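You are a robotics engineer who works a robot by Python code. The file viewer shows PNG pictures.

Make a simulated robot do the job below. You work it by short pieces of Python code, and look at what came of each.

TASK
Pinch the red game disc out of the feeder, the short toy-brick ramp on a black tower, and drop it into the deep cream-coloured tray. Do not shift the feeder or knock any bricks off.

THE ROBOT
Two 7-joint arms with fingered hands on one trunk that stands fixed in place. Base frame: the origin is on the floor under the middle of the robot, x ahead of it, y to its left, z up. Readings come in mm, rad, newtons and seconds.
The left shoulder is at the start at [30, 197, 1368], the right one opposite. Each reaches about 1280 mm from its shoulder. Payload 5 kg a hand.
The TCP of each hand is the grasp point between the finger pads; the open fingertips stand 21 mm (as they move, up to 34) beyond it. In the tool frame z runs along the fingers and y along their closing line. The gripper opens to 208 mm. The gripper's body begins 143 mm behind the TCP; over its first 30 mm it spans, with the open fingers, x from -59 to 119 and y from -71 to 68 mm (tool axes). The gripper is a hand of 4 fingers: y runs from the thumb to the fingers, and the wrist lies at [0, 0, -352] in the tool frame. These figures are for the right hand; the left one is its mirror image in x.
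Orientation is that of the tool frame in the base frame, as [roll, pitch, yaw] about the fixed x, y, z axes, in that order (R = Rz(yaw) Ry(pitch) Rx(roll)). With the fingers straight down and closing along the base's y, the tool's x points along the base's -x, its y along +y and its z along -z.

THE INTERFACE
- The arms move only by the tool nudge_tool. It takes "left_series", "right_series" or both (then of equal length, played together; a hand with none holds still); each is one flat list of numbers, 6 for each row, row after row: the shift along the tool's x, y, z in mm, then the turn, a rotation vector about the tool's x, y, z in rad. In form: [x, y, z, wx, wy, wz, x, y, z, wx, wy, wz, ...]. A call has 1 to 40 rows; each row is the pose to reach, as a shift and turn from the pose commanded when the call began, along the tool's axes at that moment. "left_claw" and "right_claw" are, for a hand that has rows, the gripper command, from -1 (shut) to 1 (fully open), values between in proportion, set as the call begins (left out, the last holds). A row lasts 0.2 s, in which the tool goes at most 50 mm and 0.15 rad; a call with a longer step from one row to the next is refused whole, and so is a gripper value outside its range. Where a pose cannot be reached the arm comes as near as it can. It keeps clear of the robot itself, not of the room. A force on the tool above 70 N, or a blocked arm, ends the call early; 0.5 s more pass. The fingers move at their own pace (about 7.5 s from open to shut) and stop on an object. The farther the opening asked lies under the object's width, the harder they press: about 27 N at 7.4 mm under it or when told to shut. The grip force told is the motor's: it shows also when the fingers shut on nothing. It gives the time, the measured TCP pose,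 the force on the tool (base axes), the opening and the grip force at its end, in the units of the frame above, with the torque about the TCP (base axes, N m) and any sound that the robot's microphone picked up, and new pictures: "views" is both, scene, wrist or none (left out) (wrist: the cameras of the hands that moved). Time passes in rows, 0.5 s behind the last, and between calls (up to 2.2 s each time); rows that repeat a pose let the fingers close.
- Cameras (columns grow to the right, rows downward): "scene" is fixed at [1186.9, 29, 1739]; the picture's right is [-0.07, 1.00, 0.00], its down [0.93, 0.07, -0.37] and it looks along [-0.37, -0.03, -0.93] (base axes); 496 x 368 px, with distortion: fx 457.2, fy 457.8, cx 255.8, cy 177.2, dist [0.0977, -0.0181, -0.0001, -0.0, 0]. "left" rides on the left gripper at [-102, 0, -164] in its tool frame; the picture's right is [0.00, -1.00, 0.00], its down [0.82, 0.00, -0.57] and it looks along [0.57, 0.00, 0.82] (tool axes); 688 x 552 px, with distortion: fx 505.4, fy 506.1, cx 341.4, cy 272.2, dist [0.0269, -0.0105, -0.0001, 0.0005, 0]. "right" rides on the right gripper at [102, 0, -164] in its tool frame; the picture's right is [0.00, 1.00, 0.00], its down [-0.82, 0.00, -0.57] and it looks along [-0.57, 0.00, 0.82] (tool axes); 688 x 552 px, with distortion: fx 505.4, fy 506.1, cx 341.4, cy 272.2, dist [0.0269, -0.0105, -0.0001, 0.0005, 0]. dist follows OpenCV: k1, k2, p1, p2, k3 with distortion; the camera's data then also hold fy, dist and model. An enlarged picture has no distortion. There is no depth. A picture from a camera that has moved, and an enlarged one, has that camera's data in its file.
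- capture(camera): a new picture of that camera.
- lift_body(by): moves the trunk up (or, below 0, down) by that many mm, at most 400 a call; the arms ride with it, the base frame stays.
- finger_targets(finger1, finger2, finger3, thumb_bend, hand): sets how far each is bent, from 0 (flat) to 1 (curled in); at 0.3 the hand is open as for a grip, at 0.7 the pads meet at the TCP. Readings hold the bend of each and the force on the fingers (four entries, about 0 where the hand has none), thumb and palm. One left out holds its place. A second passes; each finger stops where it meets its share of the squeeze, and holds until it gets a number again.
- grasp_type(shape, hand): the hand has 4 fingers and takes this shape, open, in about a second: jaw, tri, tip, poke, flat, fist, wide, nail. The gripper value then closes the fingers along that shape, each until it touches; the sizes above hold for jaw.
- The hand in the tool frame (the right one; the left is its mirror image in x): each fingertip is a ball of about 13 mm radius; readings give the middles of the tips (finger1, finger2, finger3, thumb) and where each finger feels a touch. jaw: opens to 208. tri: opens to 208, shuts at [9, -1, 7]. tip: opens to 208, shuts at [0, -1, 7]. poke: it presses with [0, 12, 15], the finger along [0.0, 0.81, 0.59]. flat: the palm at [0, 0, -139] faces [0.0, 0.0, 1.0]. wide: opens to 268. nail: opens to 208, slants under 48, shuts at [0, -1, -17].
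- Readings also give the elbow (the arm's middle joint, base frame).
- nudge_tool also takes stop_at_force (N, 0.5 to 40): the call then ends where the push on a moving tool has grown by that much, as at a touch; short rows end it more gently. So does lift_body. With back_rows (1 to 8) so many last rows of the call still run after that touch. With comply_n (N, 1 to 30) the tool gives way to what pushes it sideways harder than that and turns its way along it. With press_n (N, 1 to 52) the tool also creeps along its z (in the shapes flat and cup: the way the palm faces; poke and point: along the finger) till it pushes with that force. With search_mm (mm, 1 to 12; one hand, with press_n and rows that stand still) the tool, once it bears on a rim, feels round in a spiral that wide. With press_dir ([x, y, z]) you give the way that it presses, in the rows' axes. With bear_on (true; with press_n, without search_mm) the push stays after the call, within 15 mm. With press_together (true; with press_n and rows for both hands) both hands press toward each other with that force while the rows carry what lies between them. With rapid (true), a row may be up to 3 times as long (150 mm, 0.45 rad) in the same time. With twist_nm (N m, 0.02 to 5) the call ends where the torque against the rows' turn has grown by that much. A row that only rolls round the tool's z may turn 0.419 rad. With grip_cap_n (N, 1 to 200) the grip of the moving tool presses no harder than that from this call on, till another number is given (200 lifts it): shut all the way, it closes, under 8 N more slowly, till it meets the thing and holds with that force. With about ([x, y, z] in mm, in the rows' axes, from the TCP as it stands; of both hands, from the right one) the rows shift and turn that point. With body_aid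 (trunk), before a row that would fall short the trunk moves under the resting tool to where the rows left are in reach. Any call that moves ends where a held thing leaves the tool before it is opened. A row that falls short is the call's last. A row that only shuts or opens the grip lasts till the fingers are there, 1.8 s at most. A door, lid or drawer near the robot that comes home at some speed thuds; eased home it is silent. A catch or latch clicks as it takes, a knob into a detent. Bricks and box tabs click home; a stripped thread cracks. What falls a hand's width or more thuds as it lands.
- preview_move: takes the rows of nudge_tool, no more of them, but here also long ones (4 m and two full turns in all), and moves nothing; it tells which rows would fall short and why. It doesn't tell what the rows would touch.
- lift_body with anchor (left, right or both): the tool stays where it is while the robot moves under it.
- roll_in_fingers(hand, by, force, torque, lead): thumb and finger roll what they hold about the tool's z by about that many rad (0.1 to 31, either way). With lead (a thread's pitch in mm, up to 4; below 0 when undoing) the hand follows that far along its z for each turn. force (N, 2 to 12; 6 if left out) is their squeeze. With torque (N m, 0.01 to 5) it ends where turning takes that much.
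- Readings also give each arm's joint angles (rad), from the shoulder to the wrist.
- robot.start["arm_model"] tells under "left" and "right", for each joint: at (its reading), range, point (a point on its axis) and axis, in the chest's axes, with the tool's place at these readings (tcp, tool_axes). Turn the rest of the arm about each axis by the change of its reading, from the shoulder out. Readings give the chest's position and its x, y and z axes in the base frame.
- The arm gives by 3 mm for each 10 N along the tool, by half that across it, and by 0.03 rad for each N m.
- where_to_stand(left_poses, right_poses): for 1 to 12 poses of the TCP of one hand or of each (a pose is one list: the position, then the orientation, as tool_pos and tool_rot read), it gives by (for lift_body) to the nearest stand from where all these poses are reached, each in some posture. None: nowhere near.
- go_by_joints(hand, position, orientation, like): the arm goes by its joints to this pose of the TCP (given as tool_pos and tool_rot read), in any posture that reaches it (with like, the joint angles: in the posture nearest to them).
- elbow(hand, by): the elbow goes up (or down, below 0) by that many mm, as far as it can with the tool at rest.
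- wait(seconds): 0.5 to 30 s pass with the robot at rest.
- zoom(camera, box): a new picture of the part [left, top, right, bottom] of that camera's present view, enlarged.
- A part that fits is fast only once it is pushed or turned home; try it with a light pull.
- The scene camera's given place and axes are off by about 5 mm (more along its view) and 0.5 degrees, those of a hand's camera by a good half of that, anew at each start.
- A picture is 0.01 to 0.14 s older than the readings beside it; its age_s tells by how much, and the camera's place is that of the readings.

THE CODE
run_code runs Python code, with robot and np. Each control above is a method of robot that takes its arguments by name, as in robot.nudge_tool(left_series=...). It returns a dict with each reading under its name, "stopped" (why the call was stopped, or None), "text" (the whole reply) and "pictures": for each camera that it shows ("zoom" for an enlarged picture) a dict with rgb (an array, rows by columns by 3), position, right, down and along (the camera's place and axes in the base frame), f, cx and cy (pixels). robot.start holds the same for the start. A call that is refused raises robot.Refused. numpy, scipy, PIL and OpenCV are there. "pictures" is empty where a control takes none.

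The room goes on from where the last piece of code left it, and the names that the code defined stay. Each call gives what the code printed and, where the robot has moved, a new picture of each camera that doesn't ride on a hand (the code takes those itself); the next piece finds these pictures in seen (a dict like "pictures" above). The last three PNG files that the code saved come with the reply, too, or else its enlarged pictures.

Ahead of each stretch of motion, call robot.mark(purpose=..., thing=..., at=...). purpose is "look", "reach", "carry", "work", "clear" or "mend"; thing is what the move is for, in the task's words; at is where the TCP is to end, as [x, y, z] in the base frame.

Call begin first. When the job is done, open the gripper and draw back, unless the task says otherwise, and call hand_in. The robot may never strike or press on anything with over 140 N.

Request:
begin()

```text
The code runs in /workdir/runs/start0.
time_s: 0.0
left_tool_pos: [715.9, 305.7, 1035.2]
left_tool_rot: [3.141, -0.001, -3.141]
left_force: [-0.5, 1.0, 0.2]
left_torque: [0.0, 0.0, -0.03]
left_gripper_width: 208.0
left_grip_force: 0.0
left_shape: jaw
left_bend: [0.3, 0.3, 0.3, 0.3]
left_finger forces: [0.0, 0.0, 0.1, 0.0, 0.0, 0.0]
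left_fingertips: [[-37.0, 117.5, 8.1], [-0.1, 117.1, 7.8], [37.0, 117.0, 8.7], [-0.5, -120.3, 6.2]]
left_joint angles: [-0.007, 0.707, -0.202, 1.648, -0.312, 0.766, 1.649]
left_elbow: [374.6, 317.1, 1682.8]
right_tool_pos: [739.8, -367.0, 1000.3]
right_tool_rot: [-3.141, -0.002, 3.139]
right_force: [0.2, -0.6, -0.5]
right_torque: [-0.01, -0.02, 0.01]
right_gripper_width: 208.2
right_grip_force: 0.1
right_shape: jaw
right_bend: [0.3, 0.3, 0.3, 0.3]
right_finger forces: [0.0, 0.0, 0.1, 0.0, 0.0, 0.0]
right_fingertips: [[37.0, 115.8, 9.2], [0.2, 116.7, 8.8], [-36.8, 116.4, 9.3], [-0.2, -118.8, 6.0]]
right_joint angles: [0.236, 0.777, 0.014, 1.527, -0.489, 0.815, -1.463]
right_elbow: [385.5, -384.2, 1629.6]
trunk travel left (down, up): [-220.0, 270.0]
chest position: [6.7, -0.1, 1366.2]
chest axes: [[1.0, 0.0, -0.0046], [0.0, 1.0, 0.0002], [0.0046, -0.0002, 1.0]]
at 0 s; pictures: scene
```

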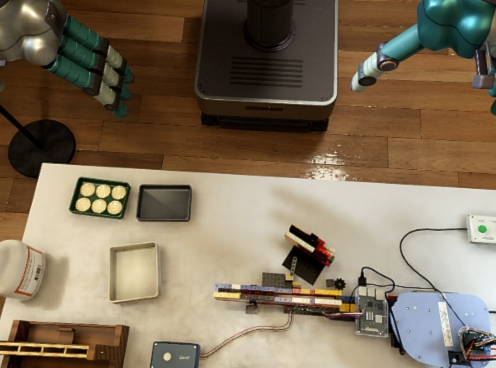

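```python
from PIL import Image
import json
print(robot.start.keys())
print(robot.start['arm_model'])
r=robot.zoom(camera='scene',box=[266,210,356,295])
z1=r['pictures']['zoom']; print({k:v for k,v in z1.items() if k!='rgb'}, z1['rgb'].shape)
Image.fromarray(z1['rgb']).save('z1.png')
l0=robot.capture(camera='left')['pictures']['left']; Image.fromarray(l0['rgb']).save('l0.png')
r0=robot.capture(camera='right')['pictures']['right']; Image.fromarray(r0['rgb']).save('r0.png')
print({k:v for k,v in l0.items() if k!='rgb'});print({k:v for k,v in r0.items() if k!='rgb'})
```

```text
dict_keys(['stopped', 'text', 'time_s', 'left_tool_pos', 'left_tool_rot', 'left_force', 'left_torque', 'left_gripper_width', 'left_grip_force', 'left_shape', 'left_bend', 'left_finger forces', 'left_fingertips', 'left_joint angles', 'left_elbow', 'right_tool_pos', 'right_tool_rot', 'right_force', 'right_torque', 'right_gripper_width', 'right_grip_force', 'right_shape', 'right_bend', 'right_finger forces', 'right_fingertips', 'right_joint angles', 'right_elbow', 'trunk travel left (down, up)', 'chest position', 'chest axes', 'pictures', 'arm_model'])
{'left': {'at': [-0.00646, 0.70721, -0.20193, 1.64829, -0.31276, 0.76568, 1.64899], 'range': [[-2.25147, 2.25147], [-1.46608, 2.05949], [-2.56563, 2.56563], [0.03491, 2.56563], [-2.86234, 2.86234], [-2.00713, 2.00713], [-3.00197, 3.00197]], 'point': [[24.5, 136.1, -165.4], [23.7, 197.2, 1.8], [116.5, 234.1, 104.9], [365.3, 318.6, 317.0], [494.0, 321.8, 244.6], [703.2, 305.5, 29.8], [703.8, 305.5, -40.2]], 'axis': [[-0.0043, 0.3431, 0.9393], [0.008, 0.9393, -0.3431], [-0.6464, -0.2569, -0.7185], [-0.1452, 0.9658, -0.2147], [-0.6967, 0.0543, 0.7153], [0.0781, 0.9969, 0.0004], [-0.0082, 0.0003, 1.0]], 'slides': [False, False, False, False, False, False, False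], 'tcp': [706.1, 305.4, -322.4], 'tool_axes': [[-1.0, 0.0, -0.0082], [0.0, 1.0, -0.0003], [0.0082, -0.0003, -1.0]]}, 'right': {'at': [0.23579, 0.77615, 0.01344, 1.52646, -0.48904, 0.81577, -1.46346], 'range': [[-2.25147, 2.25147], [-1.46608, 2.05949], [-2.56563, 2.56563], [0.03491, 2.56563], [-2.86234, 2.86234], [-2.00713, 2.00713], [-3.00197, 3.00197]], 'point': [[24.5, -135.6, -165.3], [23.7, -196.6, 1.9], [121.1, -253.7, 90.5], [378.4, -383.0, 266.8], [509.4, -389.3, 198.7], [728.5, -365.8, -5.3], [729.1, -365.8, -75.3]], 'axis': [[0.0043, 0.3427, -0.9395], [0.232, 0.9135, 0.3343], [0.6784, -0.3983, 0.6174], [0.2226, 0.9123, 0.3438], [0.7296, 0.078, -0.6794], [-0.1072, 0.9942, -0.001], [0.0082, -0.0001, -1.0]], 'slides': [False, False, False, False, False, False, False], 'tcp': [731.4, -365.9, -357.5], 'tool_axes': [[-1.0, -0.0001, -0.0082], [-0.0001, 1.0, -0.0001], [0.0082, -0.0001, -1.0]]}}
{'position': array([1186.9,   29. , 1739. ]), 'right': array([-0.0749,  0.9972,  0.    ]), 'down': array([ 0.9268,  0.0696, -0.3689]), 'along': array([-0.3679, -0.0276, -0.9294]), 'f': 1998.5, 'cx': 7.8, 'cy': -142.5, 'age_s': 0.043} (369, 496, 3)
{'position': array([ 817.7,  305.5, 1199.5]), 'right': array([ 0.0043, -1.    , -0.0022]), 'down': array([-0.8194, -0.0047,  0.573 ]), 'along': array([-5.731e-01, -6.000e-04, -8.195e-01]), 'f': 505.4, 'cx': 341.4, 'cy': 272.2, 'fy': 506.1, 'dist': array([ 0.0269, -0.0105, -0.0001,  0.0005,  0.    ]), 'model': 'radial', 'age_s': 0.03}
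{'position': array([ 639.4, -366.4, 1163.4]), 'right': array([0.0044, 1.    , 0.0014]), 'down': array([ 0.8206, -0.0043,  0.5715]), 'along': array([ 0.5715, -0.0013, -0.8206]), 'f': 505.4, 'cx': 341.4, 'cy': 272.2, 'fy': 506.1, 'dist': array([ 0.0269, -0.0105, -0.0001,  0.0005,  0.    ]), 'model': 'radial', 'age_s': 0.031}
at 0 s; pictures: z1.png, l0.png, r0.png
```

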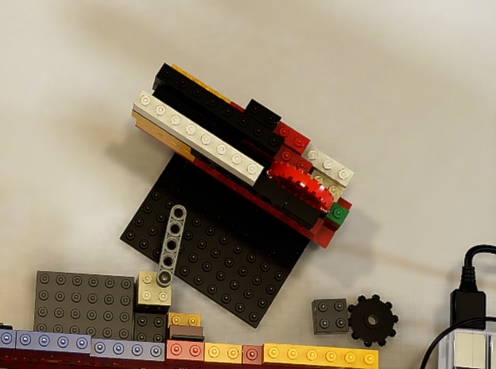

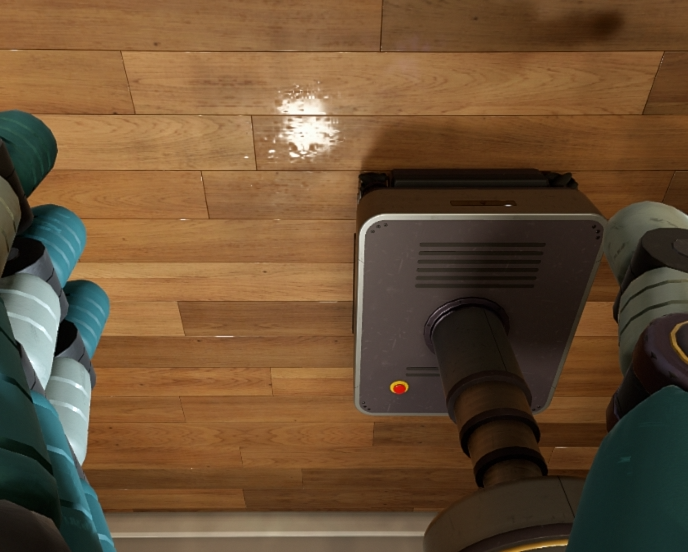

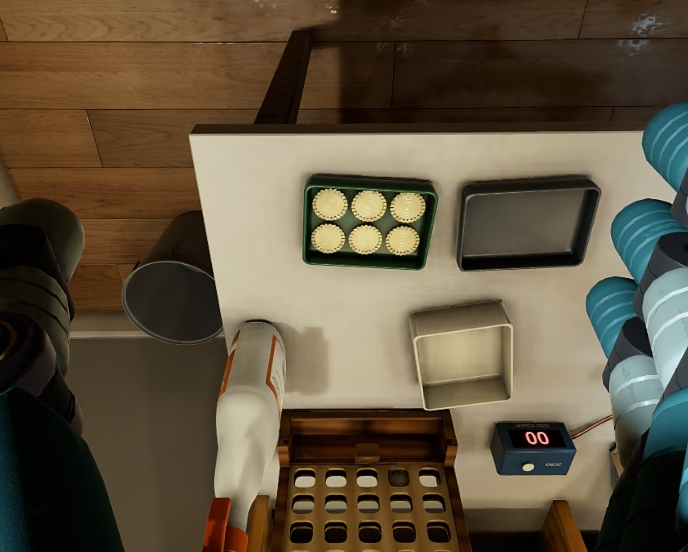

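```python
S=robot.start['pictures']['scene']
print({k:v for k,v in S.items() if k!='rgb'})
def zm(cam,box,name,up=2):
    p=robot.zoom(camera=cam,box=box)['pictures']['zoom']
    im=Image.fromarray(p['rgb']); im=im.resize((im.width*up,im.height*up),Image.LANCZOS); im.save(name)
    print(name,{k:v for k,v in p.items() if k!='rgb'},p['rgb'].shape)
    return p
z2=zm('scene',[278,218,344,267],'z2.png')
z3=zm('scene',[60,170,220,310],'z3.png')
z4=zm('scene',[200,210,400,360],'z4.png')
```

```text
{'position': array([1186.9,   29. , 1739. ]), 'right': array([-0.0749,  0.9972,  0.    ]), 'down': array([ 0.9268,  0.0696, -0.3689]), 'along': array([-0.3679, -0.0276, -0.9294]), 'f': 457.2, 'cx': 255.8, 'cy': 177.2, 'fy': 457.8, 'dist': array([ 0.0977, -0.0181, -0.0001, -0.    ,  0.    ]), 'model': 'radial', 'age_s': 0.043}
z2.png {'position': array([1186.9,   29. , 1739. ]), 'right': array([-0.0749,  0.9972,  0.    ]), 'down': array([ 0.9268,  0.0696, -0.3689]), 'along': array([-0.3679, -0.0276, -0.9294]), 'f': 3451.7, 'cx': -166.9, 'cy': -306.2, 'age_s': 0.043} (369, 496, 3)
z3.png {'position': array([1186.9,   29. , 1739. ]), 'right': array([-0.0749,  0.9972,  0.    ]), 'down': array([ 0.9268,  0.0696, -0.3689]), 'along': array([-0.3679, -0.0276, -0.9294]), 'f': 1216.4, 'cx': 551.2, 'cy': 18.9, 'age_s': 0.043} (369, 496, 3)
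z4.png {'position': array([1186.9,   29. , 1739. ]), 'right': array([-0.0749,  0.9972,  0.    ]), 'down': array([ 0.9268,  0.0696, -0.3689]), 'along': array([-0.3679, -0.0276, -0.9294]), 'f': 1142.5, 'cx': 139.1, 'cy': -80.9, 'age_s': 0.043} (369, 496, 3)
at 0 s; pictures: z2.png, z3.png, z4.png
```

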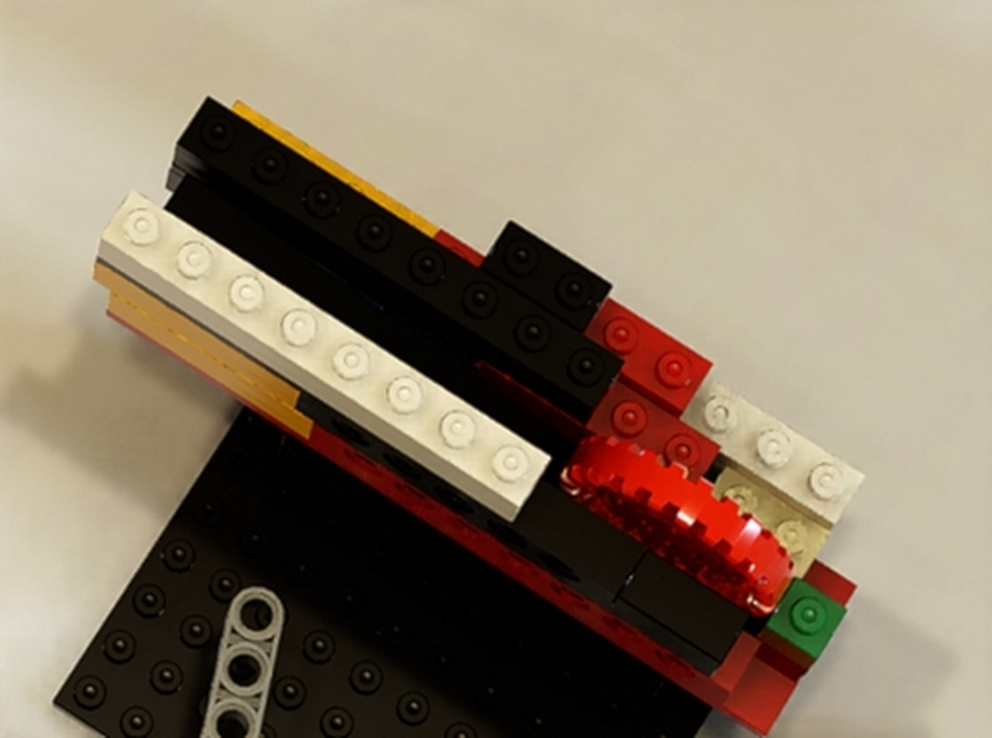

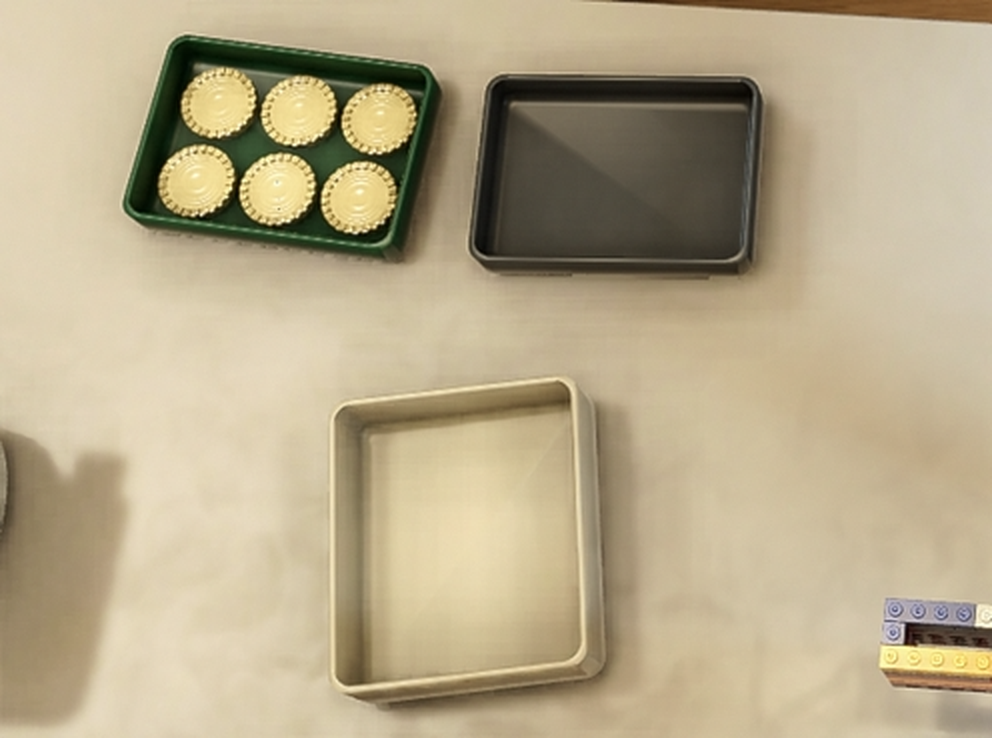

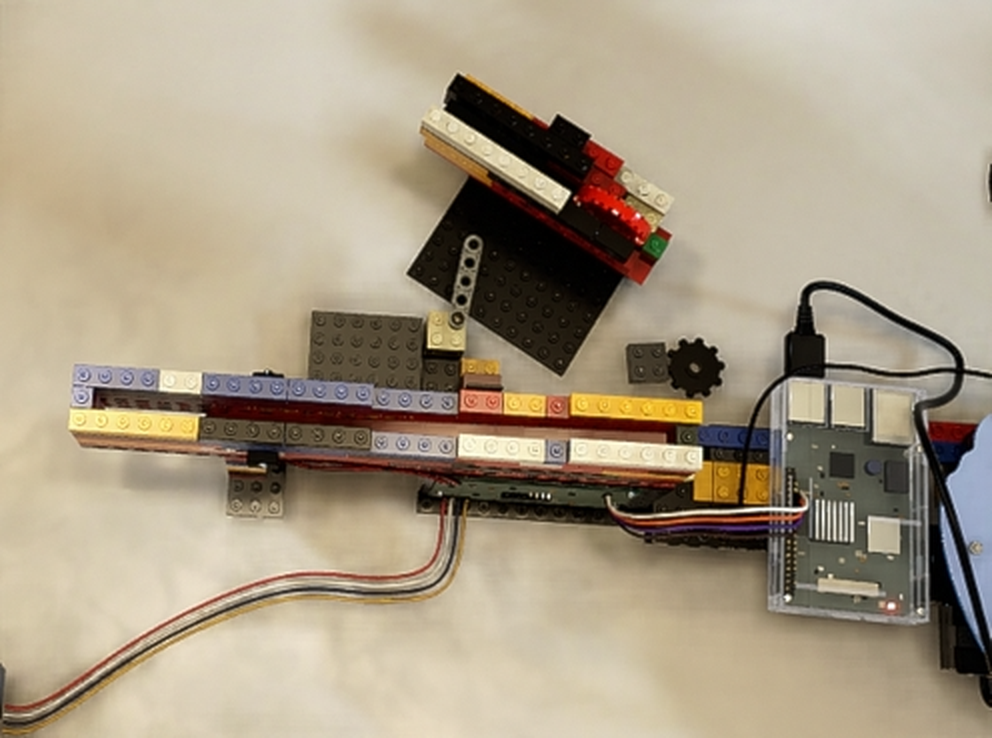

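```python
import cv2
from scipy.spatial.transform import Rotation as Rot
from scipy.optimize import least_squares
def ray(p,u,v,up=1):
    if up!=1: u=(u+0.5)/up-0.5; v=(v+0.5)/up-0.5
    if 'dist' in p:
        K=np.array([[p['f'],0,p['cx']],[0,p['fy'],p['cy']],[0,0,1]])
        x,y=cv2.undistortPoints(np.array([[[u,v]]],float),K,np.array(p['dist']))[0,0]
    else: x=(u-p['cx'])/p['f']; y=(v-p['cy'])/p['f']
    d=p['right']*x+p['down']*y+p['along']
    return np.array(p['position'],float),d/np.linalg.norm(d)
def tri(*rs):
    A=np.zeros((3,3));b=np.zeros(3)
    for o,d in rs:
        M=np.eye(3)-np.outer(d,d);A+=M;b+=M@o
    X=np.linalg.solve(A,b)
    return X,[np.linalg.norm(np.cross(X-o,d)) for o,d in rs]
def onz(r,z):
    o,d=r; return o+d*(z-o[2])/d[2]
def proj(p,X,up=1):
    d=np.array(X,float)-p['position']; z=d@p['along']; x=d@p['right']/z; y=d@p['down']/z
    if 'dist' in p:
        k=p['dist']; r2=x*x+y*y; s=1+k[0]*r2+k[1]*r2*r2
        x,y=x*s+2*k[2]*x*y+k[3]*(r2+2*x*x), y*s+k[2]*(r2+2*y*y)+2*k[3]*x*y
    u=p['f']*x+p['cx']; v=p.get('fy',p['f'])*y+p['cy']
    return np.array([(u+0.5)*up-0.5,(v+0.5)*up-0.5]).T
np.set_printoptions(precision=3,suppress=True)
print('table corner',tri(ray(S,42,163),ray(r0,190,134)))
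for a,b in [((218,101),(329,204)),((298,108),(368,205)),((379,117),(407,207)),((196,179),(327,238)),((277,187),(365,239)),((359,196),(402,240))]:
    print('cream disc',tri(ray(z3,*a,2),ray(r0,*b)))
for a,b in [((337,405),(411,314)),((572,380),(501,300)),((581,660),(512,397)),((337,690),(425,408))]:
    print('tray',tri(ray(z3,*a,2),ray(r0,*b)))
for a,b in [((337,405),(416,338)),((572,380),(510,325)),((581,660),(510,399)),((337,690),(425,408))]:
    print('tray rim',tri(ray(z3,*a,2),ray(r0,*b)))
z5=zm('right',[380,280,550,430],'z5.png',1)
z6=zm('scene',[274,240,334,285],'z6.png',2)
z7=zm('scene',[305,235,341,262],'z7.png',2)
```

```text
table corner (array([ 791.909, -499.417,  737.198]), [np.float64(2.6670076394549214), np.float64(2.667007639454892)])
cream disc (array([ 852.62 , -379.207,  749.441]), [np.float64(1.3009788743033242), np.float64(1.3009788743032478)])
cream disc (array([ 853.414, -343.672,  750.345]), [np.float64(1.351422960155618), np.float64(1.351422960155544)])
cream disc (array([ 855.156, -307.936,  751.152]), [np.float64(1.159754839785476), np.float64(1.159754839785448)])
cream disc (array([ 888.515, -381.499,  749.381]), [np.float64(0.9835677859944305), np.float64(0.9835677859942626)])
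cream disc (array([ 889.531, -345.586,  750.219]), [np.float64(1.3493464877142332), np.float64(1.3493464877140833)])
cream disc (array([ 890.844, -310.126,  750.117]), [np.float64(1.213314847479916), np.float64(1.21331484748005)])
tray (array([ 980.641, -298.009,  754.093]), [np.float64(4.235851465305163), np.float64(4.235851465305164)])
tray (array([ 962.911, -205.385,  752.411]), [np.float64(2.71741712300155), np.float64(2.7174171230017423)])
tray (array([1078.252, -179.244,  779.12 ]), [np.float64(1.7415253511532893), np.float64(1.7415253511530888)])
tray (array([1097.042, -272.679,  777.769]), [np.float64(0.18640675013498856), np.float64(0.18640675013487182)])
tray rim (array([ 987.64 , -292.353,  780.99 ]), [np.float64(0.654756171090298), np.float64(0.6547561710903546)])
tray rim (array([ 970.553, -200.516,  781.006]), [np.float64(0.405488172069852), np.float64(0.4054881720696078)])
tray rim (array([1079.103, -180.294,  780.398]), [np.float64(0.250463524220003), np.float64(0.2504635242200704)])
tray rim (array([1097.042, -272.679,  777.769]), [np.float64(0.18640675013498856), np.float64(0.18640675013487182)])
z5.png {'position': array([ 639.4, -366.4, 1163.4]), 'right': array([0.004, 1.   , 0.001]), 'down': array([ 0.821, -0.004,  0.572]), 'along': array([ 0.572, -0.001, -0.821]), 'f': 1852.6, 'cx': -107.2, 'cy': -28.4, 'age_s': 0.031} (548, 688, 3)
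z6.png {'position': array([1186.9,   29. , 1739. ]), 'right': array([-0.075,  0.997,  0.   ]), 'down': array([ 0.927,  0.07 , -0.369]), 'along': array([-0.368, -0.028, -0.929]), 'f': 3775.3, 'cx': -148.4, 'cy': -515.8, 'age_s': 0.043} (369, 496, 3)
z7.png {'position': array([1186.9,   29. , 1739. ]), 'right': array([-0.075,  0.997,  0.   ]), 'down': array([ 0.927,  0.07 , -0.369]), 'along': array([-0.368, -0.028, -0.929]), 'f': 6273.3, 'cx': -669.7, 'cy': -787.9, 'age_s': 0.043} (369, 496, 3)
at 0 s; pictures: z5.png, z6.png, z7.png
```

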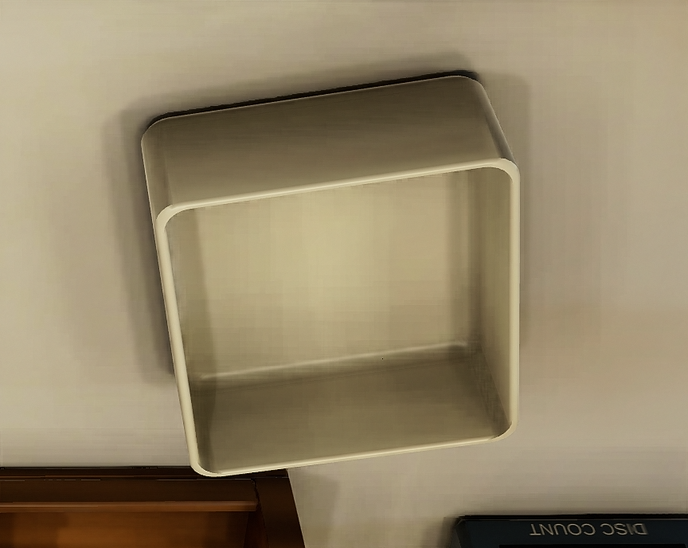

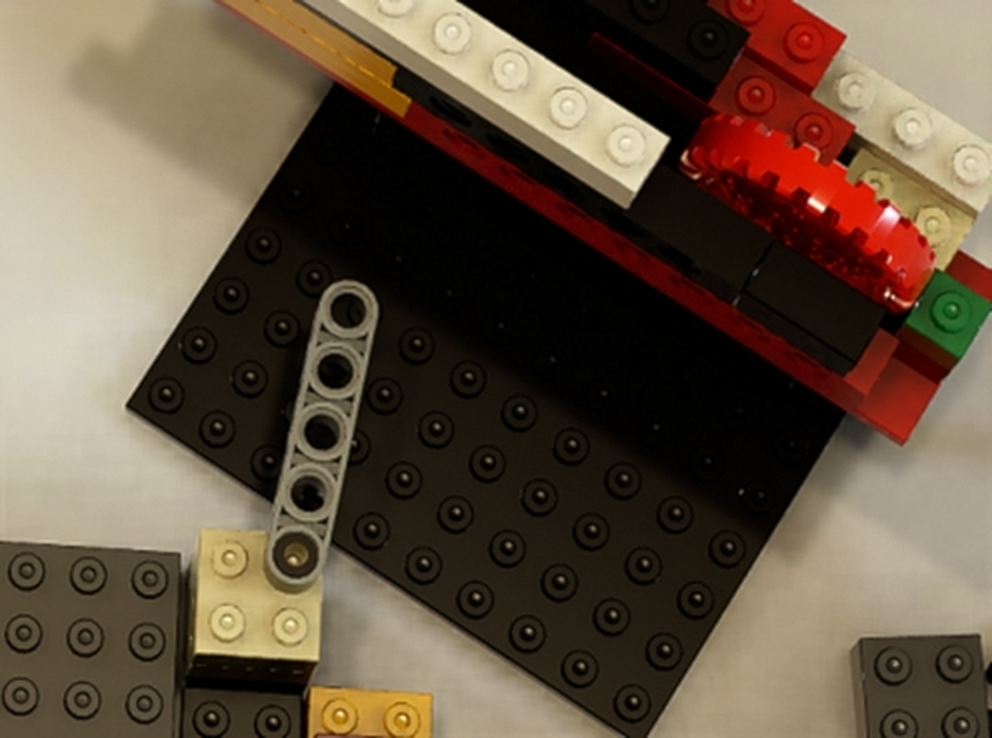

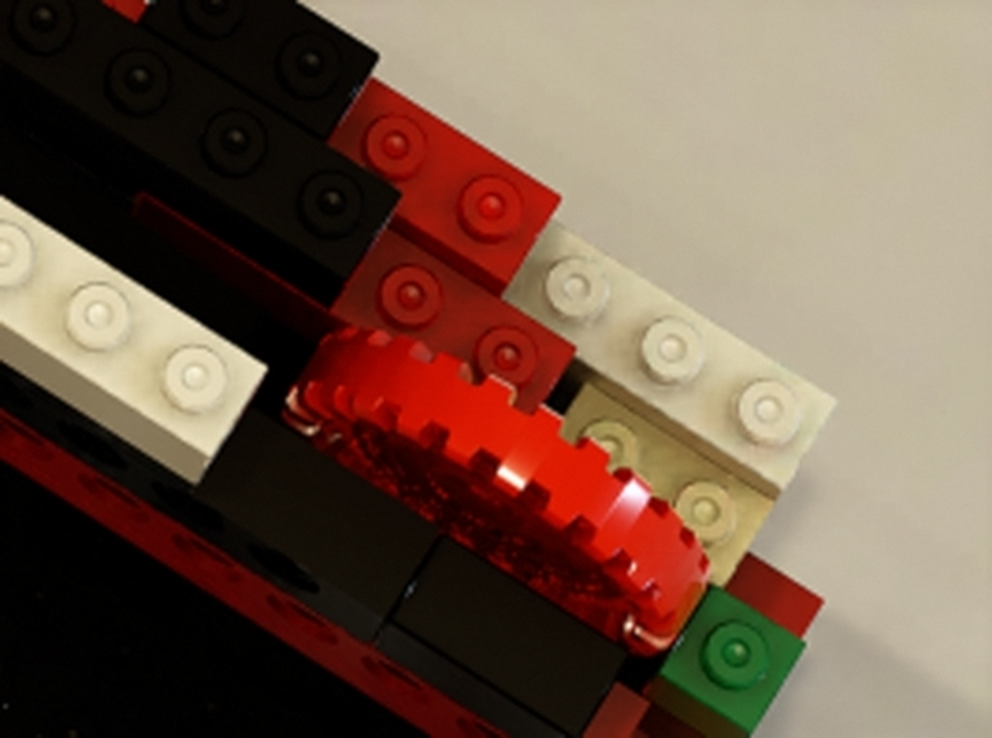

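```python
base=[((166,395),0,0),((217,429),1,0),((372,530),4,0),((423,565),5,0),((475,599),6,0),((527,633),7,0),((580,668),8,0),((633,702),9,0),
((198,344),0,1),((231,294),0,2),((263,244),0,3),((665,650),9,1),((696,599),9,2),((728,548),9,3),((416,344),3,3),((519,412),5,3),((623,480),7,3)]
def fb(x):
    R=Rot.from_euler('z',x[3]).as_matrix()
    return np.concatenate([proj(z6,x[:3]+R@np.array([8*i,8*j,0]),2)-uv for uv,i,j in base])
s=least_squares(fb,[1000,100,743,1.0]); print(s.x,np.degrees(s.x[3]),np.std(s.fun))
st=[]
for i,uv in enumerate([(141,227),(193,259),(246,293),(298,327),(350,360),(404,394),(457,428),(511,462)]): st.append((uv,i,0,0))
for i,uv in enumerate([(218,131),(269,164),(322,198),(374,231),(427,264),(480,298),(533,332),(587,366)]): st.append((uv,i,2,0))
st+=[((629,417),8,2,1),((682,451),9,2,1),((738,498),10,2,2),((790,537),11,2,2),((520,256),5,3,3),((574,290),6,3,3),((620,334),7,3,4),((674,368),8,3,4),((719,413),9,3,5),((773,447),10,3,5),((827,481),11,3,5),((808,614),12,1,6)]
def ff(x):
    R=Rot.from_euler('ZY',x[3:5]).as_matrix(); h=np.r_[0,x[5:]]
    return np.concatenate([proj(z2,x[:3]+R@np.array([8*i,8*j,h[g]]),2)-uv for uv,i,j,g in st])
s2=least_squares(ff,[1000,100,860,1.0,0]+[0]*6); print(s2.x,np.degrees(s2.x[3:5]),np.std(s2.fun))
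J=s2.jac; print(np.sqrt(np.diag(np.linalg.inv(J.T@J)))*np.std(s2.fun))
```

```text
[990.092  75.36  743.265   1.056] 60.48444132632722 0.3998151581399474
[954.916  73.746 872.354   0.995  -0.16   -5.934 -11.335  -2.807  -6.293
  -9.971  -8.462] [57.018 -9.139] 3.0762835663820214
[0.628 0.266 2.557 0.007 0.018 1.096 1.297 0.918 1.032 1.132 1.714]
at 0 s; pictures: none, as the robot has not moved
```

```python
def ff(x):
    R=Rot.from_euler('ZY',x[3:5]).as_matrix(); h=np.r_[0,x[6:]]
    return np.concatenate([proj(z2,x[:3]+R@np.array([8*i,8*j+x[5]*min(j,2)/2,h[g]]),2)-uv for uv,i,j,g in st])
s2=least_squares(ff,[1000,100,860,1.0,0,0]+[0]*6); print(s2.x,np.degrees(s2.x[3:5]),np.std(s2.fun))
J=s2.jac; print(np.sqrt(np.diag(np.linalg.inv(J.T@J)))*np.std(s2.fun))
print(s2.fun.reshape(-1,2))
def ff2(x):
    R=Rot.from_euler('ZY',[s.x[3],x[3]]).as_matrix()
    return np.concatenate([proj(z2,x[:3]+R@np.array([8*i,8*j+x[4]*min(j,2)/2,0]),2)-uv for uv,i,j,g in st[:16]])
s3=least_squares(ff2,[1000,100,860,0,0]); print(s3.x,np.degrees(s3.x[3]),np.std(s3.fun))
im=(np.clip((z2['rgb']/255.)**0.45,0,1)*255).astype(np.uint8); Image.fromarray(im).resize((1240,922),Image.LANCZOS).save('g2.png')
im=(np.clip((z7['rgb']/255.)**0.45,0,1)*255).astype(np.uint8); Image.fromarray(im).resize((992,738),Image.LANCZOS).save('g7.png')
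```

```text
[954.691  73.779 871.1     0.997  -0.155   0.224  -6.395 -11.911  -3.076
  -6.67  -10.487  -8.783] [57.128 -8.855] 3.0471377717307484
[0.652 0.266 2.78  0.007 0.018 0.215 1.171 1.397 0.963 1.096 1.223 1.735]
[[ 6.526 -1.385]
 [ 5.074  0.331]
 [ 2.955  0.27 ]
 [ 2.17   0.432]
 [ 1.724  1.819]
 [-0.38   2.435]
 [-1.139  3.281]
 [-2.549  4.36 ]
 [ 2.518 -2.467]
 [ 2.034 -2.246]
 [-0.12  -2.809]
 [-0.942 -2.152]
 [-2.426 -1.274]
 [-3.571 -1.172]
 [-4.372 -0.845]
 [-5.827 -0.29 ]
 [ 5.007 -0.349]
 [ 4.912  0.496]
 [ 1.526  2.046]
 [ 2.838 -1.794]
 [-7.613  0.273]
 [-9.595  0.27 ]
 [-3.207 -0.212]
 [-4.689  0.142]
 [ 2.802 -0.674]
 [ 1.813  0.035]
 [ 1.175  0.975]
 [ 3.401  0.277]]
[953.984  73.802 866.606  -0.007   0.26 ] -0.39444866049037963 4.274625520067423
at 0 s; pictures: g2.png, g7.png
```

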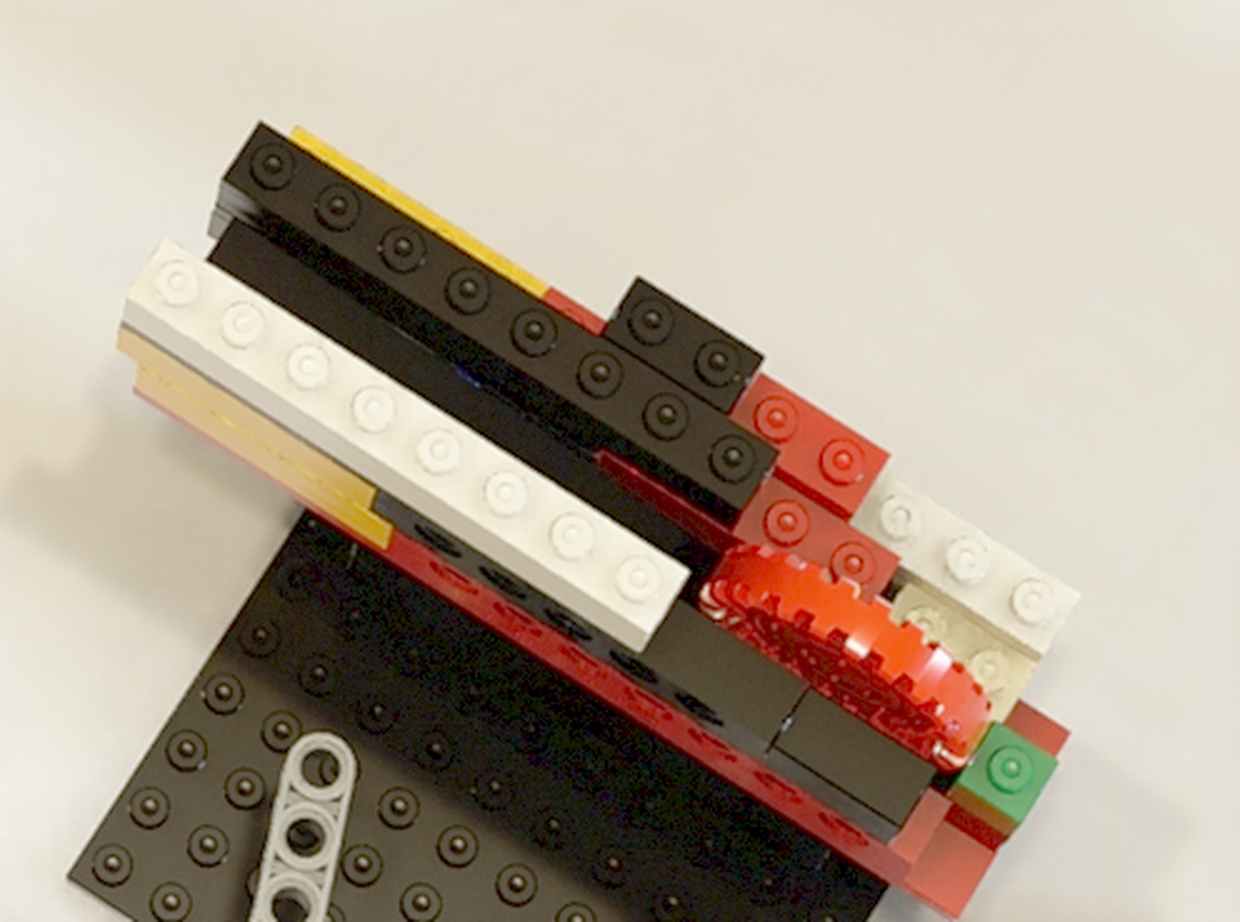

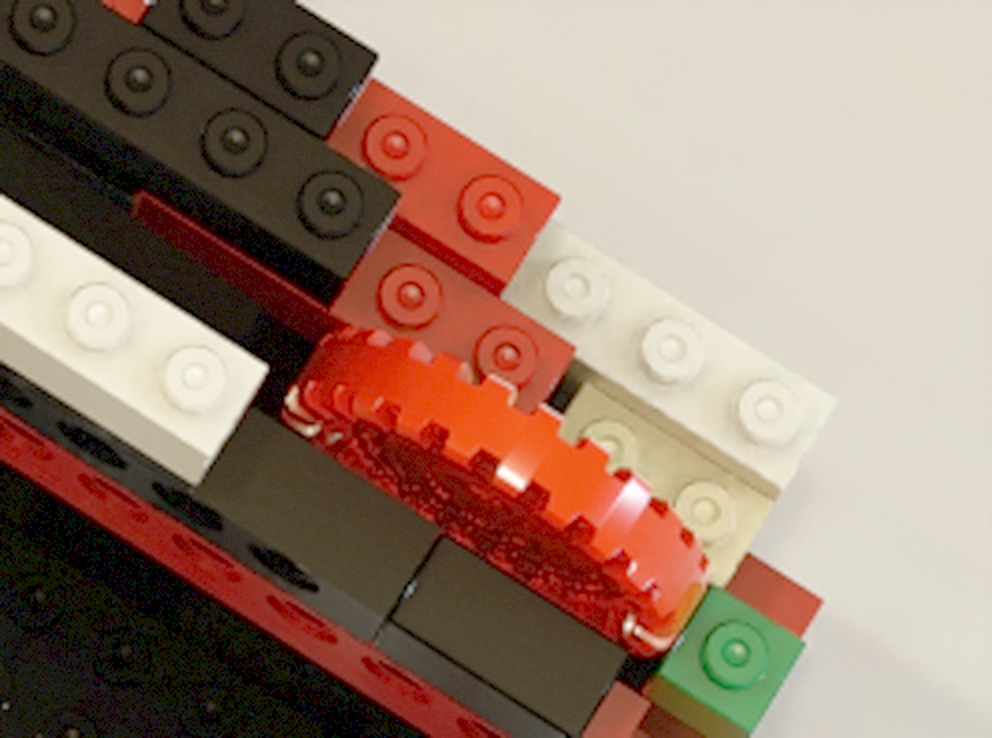

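```python
yawF=s.x[3]
for rows in (st[:8],st[8:16]):
    def f1(x):
        R=Rot.from_euler('ZY',[yawF,x[3]]).as_matrix()
        return np.concatenate([proj(z2,x[:3]+R@np.array([8*i,0,0]),2)-uv for uv,i,j,g in rows])
    q=least_squares(f1,[1000,100,860,0]); R=Rot.from_euler('ZY',[yawF,q.x[3]]).as_matrix()
    print(q.x,np.degrees(q.x[3]),np.std(q.fun),'end',q.x[:3]+R@[56,0,0])
for z in (860,870,880): print(onz(ray(z7,520,440,2),z))
def Rtool(yaw,tilt):
    i=np.array([np.cos(yaw),np.sin(yaw),0]);k=np.array([0,0,1.]);j=np.cross(k,i)
    z=i*np.sin(tilt)-k*np.cos(tilt); return np.c_[np.cross(j,z),j,z]
def rpy(R): return Rot.from_matrix(R).as_euler('xyz')
def pose(r,h='right'): return np.array(r[h+'_tool_pos'],float),Rot.from_euler('xyz',r[h+'_tool_rot']).as_matrix()
def rel(p0,R0,p,R): return list(R0.T@(p-p0))+list(Rot.from_matrix(R0.T@R).as_rotvec())
p0,R0=pose(robot.start)
for t in (15,20,25,30,35,40):
    R=Rtool(yawF,np.radians(t)); P=np.array([985,144,875.])
    print(t,robot.where_to_stand(right_poses=[list(P)+list(rpy(R))])['text'])
    print('  ',robot.preview_move(right_series=rel(p0,R0,P,R))['text'])
for t in (20,25,30,35):
    R=Rtool(0.1,np.radians(t)); P=np.array([1034,-236,790.])
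    print('tray',t,robot.preview_move(right_series=rel(p0,R0,P,R))['text'])
```

```text
[953.359  73.215 865.452  -0.013] -0.7530076206049336 0.38237693603690437 end [980.946 121.943 866.188]
[940.507  82.388 867.836  -0.001] -0.07845395476618695 0.32671898357128465 end [968.096 131.12  867.912]
[982.295 145.759 860.   ]
[984.622 144.43  870.   ]
[986.95  143.102 880.   ]
15 by: None
   right hand would fall short: row 1 (row 1: the arm is stretched; short by 52.0 mm and 0.087 rad; no clear posture reaches the last pose from here; it does with the tool turned by [0.14, -0.489, -0.087] rad about the base axes; with body_aid the robot looks for a place from which the rows are in reach)
right fingertips at the last pose, as now bent (base frame): [[866.0, 173.0, 859.0], [884.0, 205.0, 868.0], [901.0, 236.0, 878.0], [1088.0, 89.0, 871.0]]
20 by: None
   right hand would fall short: row 1 (row 1: the arm is stretched; short by 22.0 mm and 0.035 rad; the last pose is in reach with the trunk moved by -100.0 mm; with body_aid the robot looks for a place from which the rows are in reach)
right fingertips at the last pose, as now bent (base frame): [[867.0, 175.0, 856.0], [884.0, 205.0, 868.0], [901.0, 236.0, 881.0], [1088.0, 89.0, 872.0]]
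25 by: None
   every row is in reach
right fingertips at the last pose, as now bent (base frame): [[868.0, 177.0, 853.0], [884.0, 206.0, 869.0], [901.0, 235.0, 884.0], [1088.0, 90.0, 872.0]]
30 by: None
   every row is in reach
right fingertips at the last pose, as now bent (base frame): [[869.0, 179.0, 851.0], [885.0, 206.0, 869.0], [900.0, 234.0, 888.0], [1089.0, 90.0, 872.0]]
35 by: -100.0
   every row is in reach
right fingertips at the last pose, as now bent (base frame): [[870.0, 181.0, 848.0], [885.0, 207.0, 870.0], [900.0, 233.0, 891.0], [1089.0, 90.0, 872.0]]
40 by: -200.0
   every row is in reach
right fingertips at the last pose, as now bent (base frame): [[871.0, 183.0, 846.0], [885.0, 208.0, 870.0], [899.0, 232.0, 894.0], [1089.0, 91.0, 873.0]]
tray 20 every row is in reach
right fingertips at the last pose, as now bent (base frame): [[990.0, -122.0, 771.0], [1025.0, -118.0, 784.0], [1059.0, -115.0, 796.0], [1048.0, -352.0, 786.0]]
tray 25 every row is in reach
right fingertips at the last pose, as now bent (base frame): [[992.0, -122.0, 768.0], [1026.0, -118.0, 784.0], [1059.0, -115.0, 800.0], [1048.0, -352.0, 786.0]]
tray 30 every row is in reach
right fingertips at the last pose, as now bent (base frame): [[994.0, -122.0, 766.0], [1026.0, -118.0, 784.0], [1058.0, -115.0, 803.0], [1049.0, -352.0, 787.0]]
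tray 35 every row is in reach
right fingertips at the last pose, as now bent (base frame): [[997.0, -121.0, 763.0], [1027.0, -118.0, 785.0], [1057.0, -115.0, 806.0], [1049.0, -352.0, 787.0]]
at 0 s; pictures: scene
```

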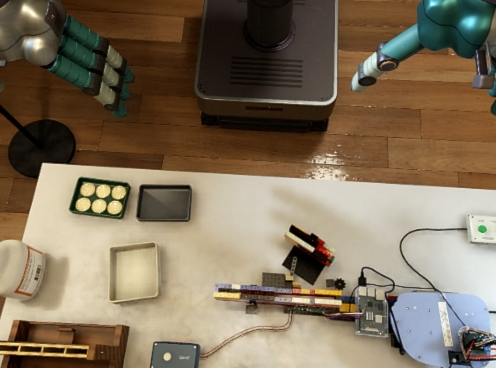

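```python
RF=Rot.from_euler('z',yawF).as_matrix()
def ff(x):
    h=np.r_[0,x[5:11]]; di=np.r_[0,x[11:17]]
    return np.concatenate([proj(z2,x[:3]+RF@np.array([8*i+di[g]+(x[4] if (g==0 and j==2) else 0),8*j+x[3]*min(j,2)/2,h[g]]),2)-uv for uv,i,j,g in st])
s2=least_squares(ff,[953,73,866,0,0]+[0]*12); print(s2.x,np.std(s2.fun))
O=s2.x[:3]
def F(p): return RF.T@(p-O)
def onj(r,j):
    o,d=r; o=F(o); d=RF.T@d; return o+d*(j-o[1])/d[1]
print('white top corner',onj(ray(z7,224,437,2),-4),'bottom',onj(ray(z7,200,482,2),-4), 'inner',onj(ray(z7,268,368,2),4))
print('tile inner edge',onj(ray(z7,443,537,2),4),onj(ray(z7,625,652,2),4),'outer',onj(ray(z7,395,612,2),-4))
for j in (4.5,5): print('disc near face top',onj(ray(z7,505,483,2),j))
for j in (11.5,12.5): print('disc far face top',onj(ray(z7,548,408,2),j))
print('disc ends',onj(ray(z7,284,405,2),4.5),onj(ray(z7,668,650,2),4.5))
# long chute height
for a,b,n in [((87,422),(190,427),5),((585,406),(692,411),5),((469,447),(535,450),3)]:
    for z in (800,820,840,860,880):
        A=onz(ray(z4,*a,2),z);B=onz(ray(z4,*b,2),z);print(z,A,np.linalg.norm(A-B)/n,end=' | ')
    print()
```

```text
[953.671  73.119 867.061   0.245   1.538  -9.908 -15.861  -1.179  -7.006
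 -13.459 -14.324   1.413   2.721   2.966   2.916   2.956   1.81 ] 0.6443035814359609
white top corner [60.028 -4.     6.238] bottom [60.009 -4.    -8.312] inner [59.902  4.    -1.812]
tile inner edge [ 76.334   4.    -15.285] [ 91.304   4.    -14.862] outer [76.258 -4.    -9.413]
disc near face top [77.985  4.5    4.806]
disc near face top [77.988  5.     2.914]
disc far face top [77.778 11.5    2.001]
disc far face top [77.784 12.5   -1.682]
disc ends [ 62.072   4.5   -10.042] [93.67   4.5   -9.771]
800 [1072.201  -56.768  800.   ] 8.285395030689827 | 820 [1074.644  -54.942  820.   ] 8.108922293081955 | 840 [1077.087  -53.115  840.   ] 7.932449555474075 | 860 [1079.53   -51.288  860.   ] 7.7559768178661965 | 880 [1081.973  -49.461  880.   ] 7.579504080258323 | 
800 [1050.93   142.447  800.   ] 8.596176300175845 | 820 [1053.826  140.031  820.   ] 8.41308415320724 | 840 [1056.722  137.614  840.   ] 8.229992006238643 | 860 [1059.618  135.198  860.   ] 8.046899859270047 | 880 [1062.514  132.782  880.   ] 7.863807712301444 | 
800 [1070.476   96.599  800.   ] 8.790405651331994 | 820 [1072.956   95.159  820.   ] 8.60317656397668 | 840 [1075.435   93.719  840.   ] 8.41594747662137 | 860 [1077.915   92.279  860.   ] 8.22871838926605 | 880 [1080.395   90.84   880.   ] 8.041489301910737 |
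at 0 s; pictures: none, as the robot has not moved
```

```python
a=zm('scene',[70,50,150,125],'f1.png',2)
b=zm('scene',[340,35,420,100],'f2.png',2)
c=zm('left',[0,90,200,370],'f3.png',1)
```

```text
f1.png {'position': array([1186.9,   29. , 1739. ]), 'right': array([-0.075,  0.997,  0.   ]), 'down': array([ 0.927,  0.07 , -0.369]), 'along': array([-0.368, -0.028, -0.929]), 'f': 2274.3, 'cx': 962.5, 'cy': 624.0, 'age_s': 0.043} (369, 496, 3)
f2.png {'position': array([1186.9,   29. , 1739. ]), 'right': array([-0.075,  0.997,  0.   ]), 'down': array([ 0.927,  0.07 , -0.369]), 'along': array([-0.368, -0.028, -0.929]), 'f': 2621.8, 'cx': -454.6, 'cy': 804.6, 'age_s': 0.043} (369, 496, 3)
f3.png {'position': array([ 817.7,  305.5, 1199.5]), 'right': array([ 0.004, -1.   , -0.002]), 'down': array([-0.819, -0.005,  0.573]), 'along': array([-0.573, -0.001, -0.82 ]), 'f': 994.5, 'cx': 691.5, 'cy': 356.1, 'age_s': 0.03} (548, 688, 3)
at 0 s; pictures: f1.png, f2.png, f3.png
```

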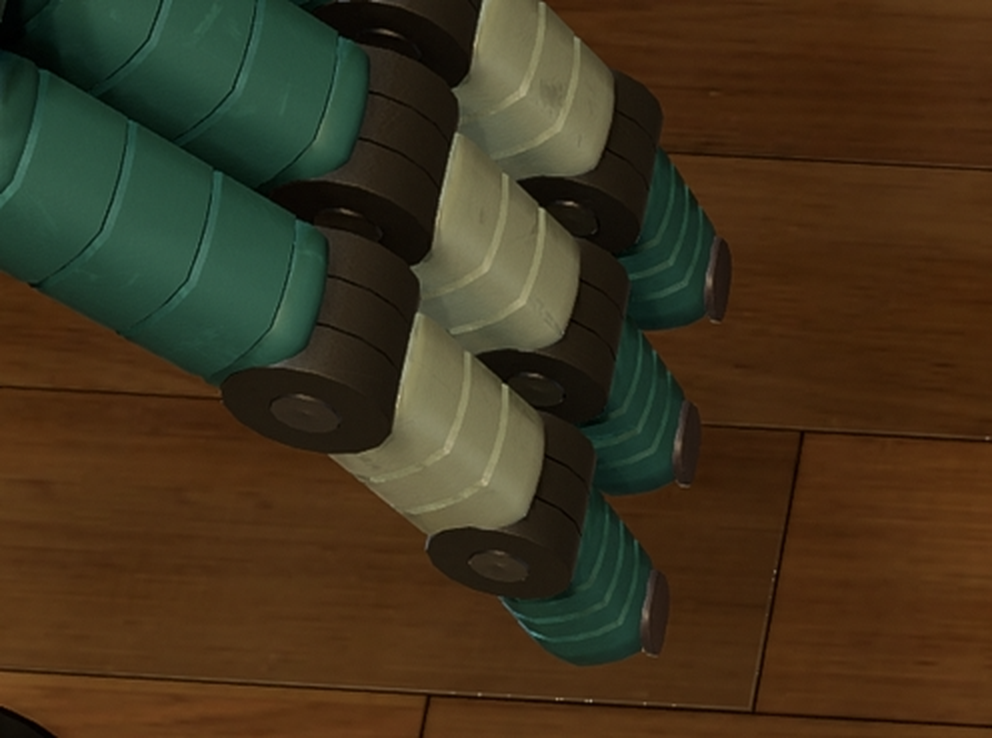

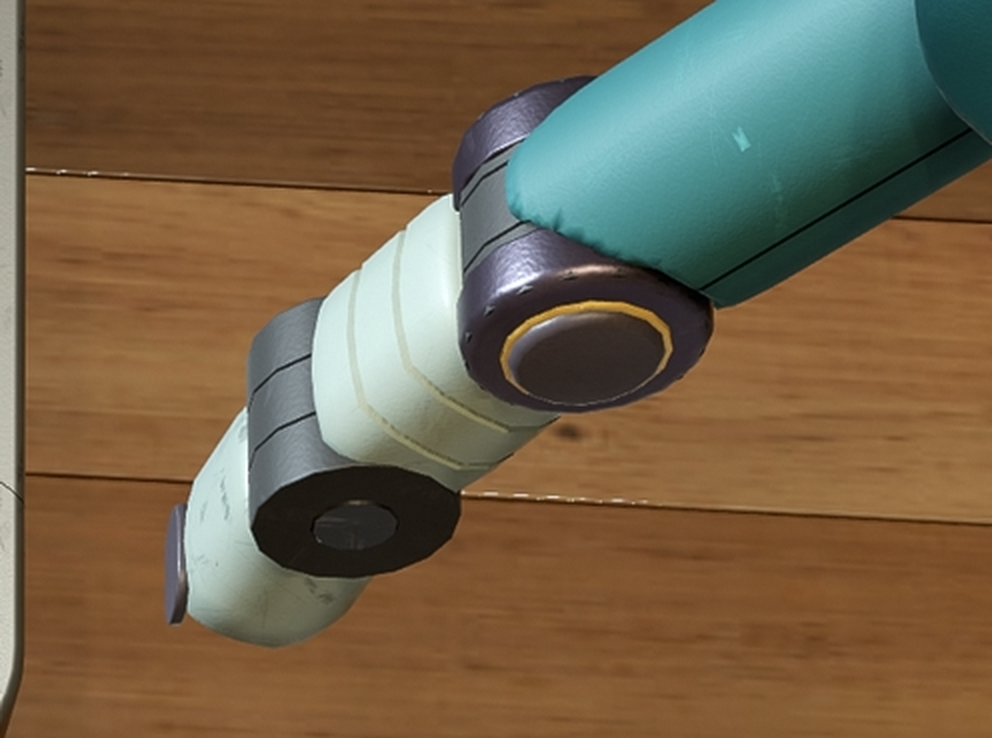

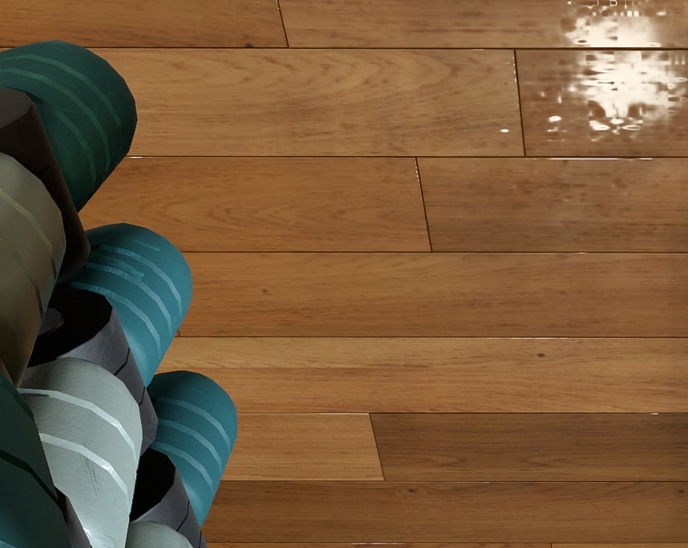

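```python
def zavg(cam,box,name,n=4,up=3,g=0.6):
    ps=[robot.zoom(camera=cam,box=box)['pictures']['zoom'] for _ in range(n)]
    p=dict(ps[0]); m=np.mean([q['rgb'].astype(float) for q in ps],0); p['rgb']=m
    im=Image.fromarray((255*(m/255)**g).astype(np.uint8)); im.resize((im.width*up,im.height*up),Image.BICUBIC).save(name)
    return p
z8=zavg('scene',[311,243,335,261],'z8.png',up=2)
z9=zavg('right',[345,220,425,262],'z9.png',n=1,up=1,g=1.3)
print(z8['f'],z9['f'])
```

```text
7160.2 4347.6
at 0 s; pictures: z8.png, z9.png
```

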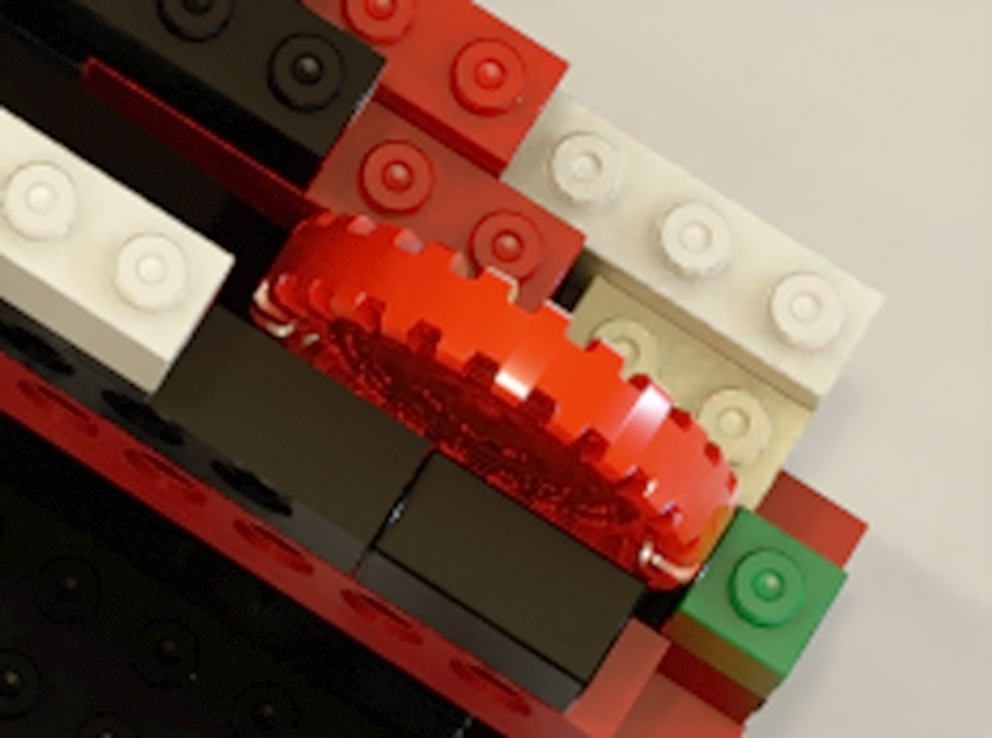

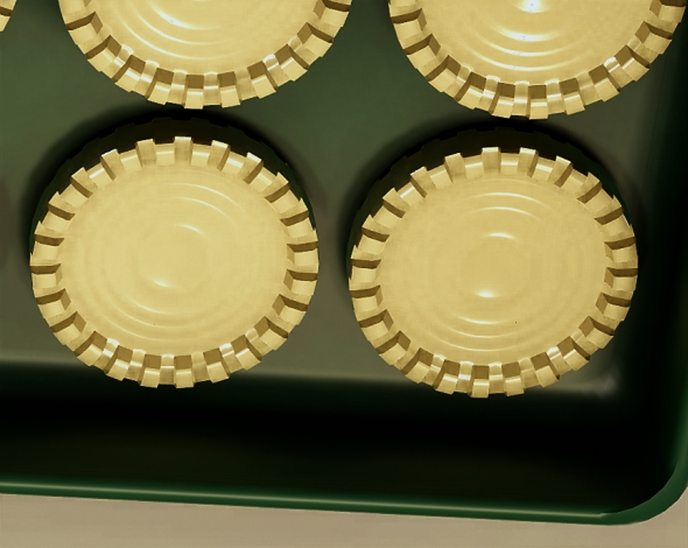

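```python
def onh(r,h):
    o,d=r; o=F(o); d=RF.T@d; return o+d*(h-o[2])/d[2]
R8=lambda u,v: ray(z8,u,v,2)
print('white top',onh(R8(234,259),-1.8),onh(R8(168,362),-1.8),'bottom',onj(R8(149,394),-3.9))
for h in (-11.4,-14.6,-17.8):
    print(h,'tile2',onh(R8(438,451),h),onh(R8(645,584),h),onh(R8(372,550),h),onh(R8(582,682),h),'tile1',onh(R8(220,307),h),onh(R8(155,412),h))
print('red r2',onh(R8(584,237),-11.4),onh(R8(307,188),-11.4),onh(R8(397,177),-9.6),onh(R8(506,246),-9.6))
print('green',[onh(R8(*q),-16) for q in [(743,508),(848,573),(783,675),(678,608)]])
for j in (4,4.5,5): print(j,'near top',onj(R8(505,396),j),'ends',onj(R8(253,308),j),onj(R8(672,589),j))
for j in (11.5,12,12.5): print(j,'far top',onj(R8(560,308),j))
```

```text
white top [59.898  3.959 -1.8  ] [59.846 -3.826 -1.8  ] bottom [ 59.733  -3.9   -10.933]
-11.4 tile2 [ 76.522   3.156 -11.4  ] [ 91.45    3.145 -11.4  ] [ 76.296  -4.451 -11.4  ] [ 91.309  -4.279 -11.4  ] tile1 [ 60.56    3.381 -11.4  ] [ 60.622  -4.544 -11.4  ]
-14.6 tile2 [ 76.522   3.982 -14.6  ] [ 91.504   3.971 -14.6  ] [ 76.295  -3.654 -14.6  ] [ 91.363  -3.481 -14.6  ] tile1 [ 60.502   4.207 -14.6  ] [ 60.565  -3.747 -14.6  ]
-17.8 tile2 [ 76.522   4.807 -17.8  ] [ 91.558   4.796 -17.8  ] [ 76.294  -2.856 -17.8  ] [ 91.416  -2.682 -17.8  ] tile1 [ 60.445   5.033 -17.8  ] [ 60.507  -2.949 -17.8  ]
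red r2 [ 77.187  19.851 -11.4  ] [ 61.184  12.88  -11.4  ] [65.531 16.127 -9.6  ] [73.431 16.153 -9.6  ]
green [array([ 94.187,  11.854, -16.   ]), array([101.692,  11.969, -16.   ]), array([101.547,   4.199, -16.   ]), array([ 93.999,   4.179, -16.   ])]
4 near top [78.185  4.     5.465] ends [62.334  4.    -9.576] [ 93.013   4.    -12.143]
4.5 near top [78.189  4.5    3.57 ] ends [ 62.303   4.5   -11.503] [ 93.049   4.5   -14.076]
5 near top [78.193  5.     1.676] ends [ 62.273   5.    -13.43 ] [ 93.085   5.    -16.008]
11.5 far top [78.208 11.5    2.01 ]
12 far top [78.211 12.     0.168]
12.5 far top [78.215 12.5   -1.673]
at 0 s; pictures: none, as the robot has not moved
```

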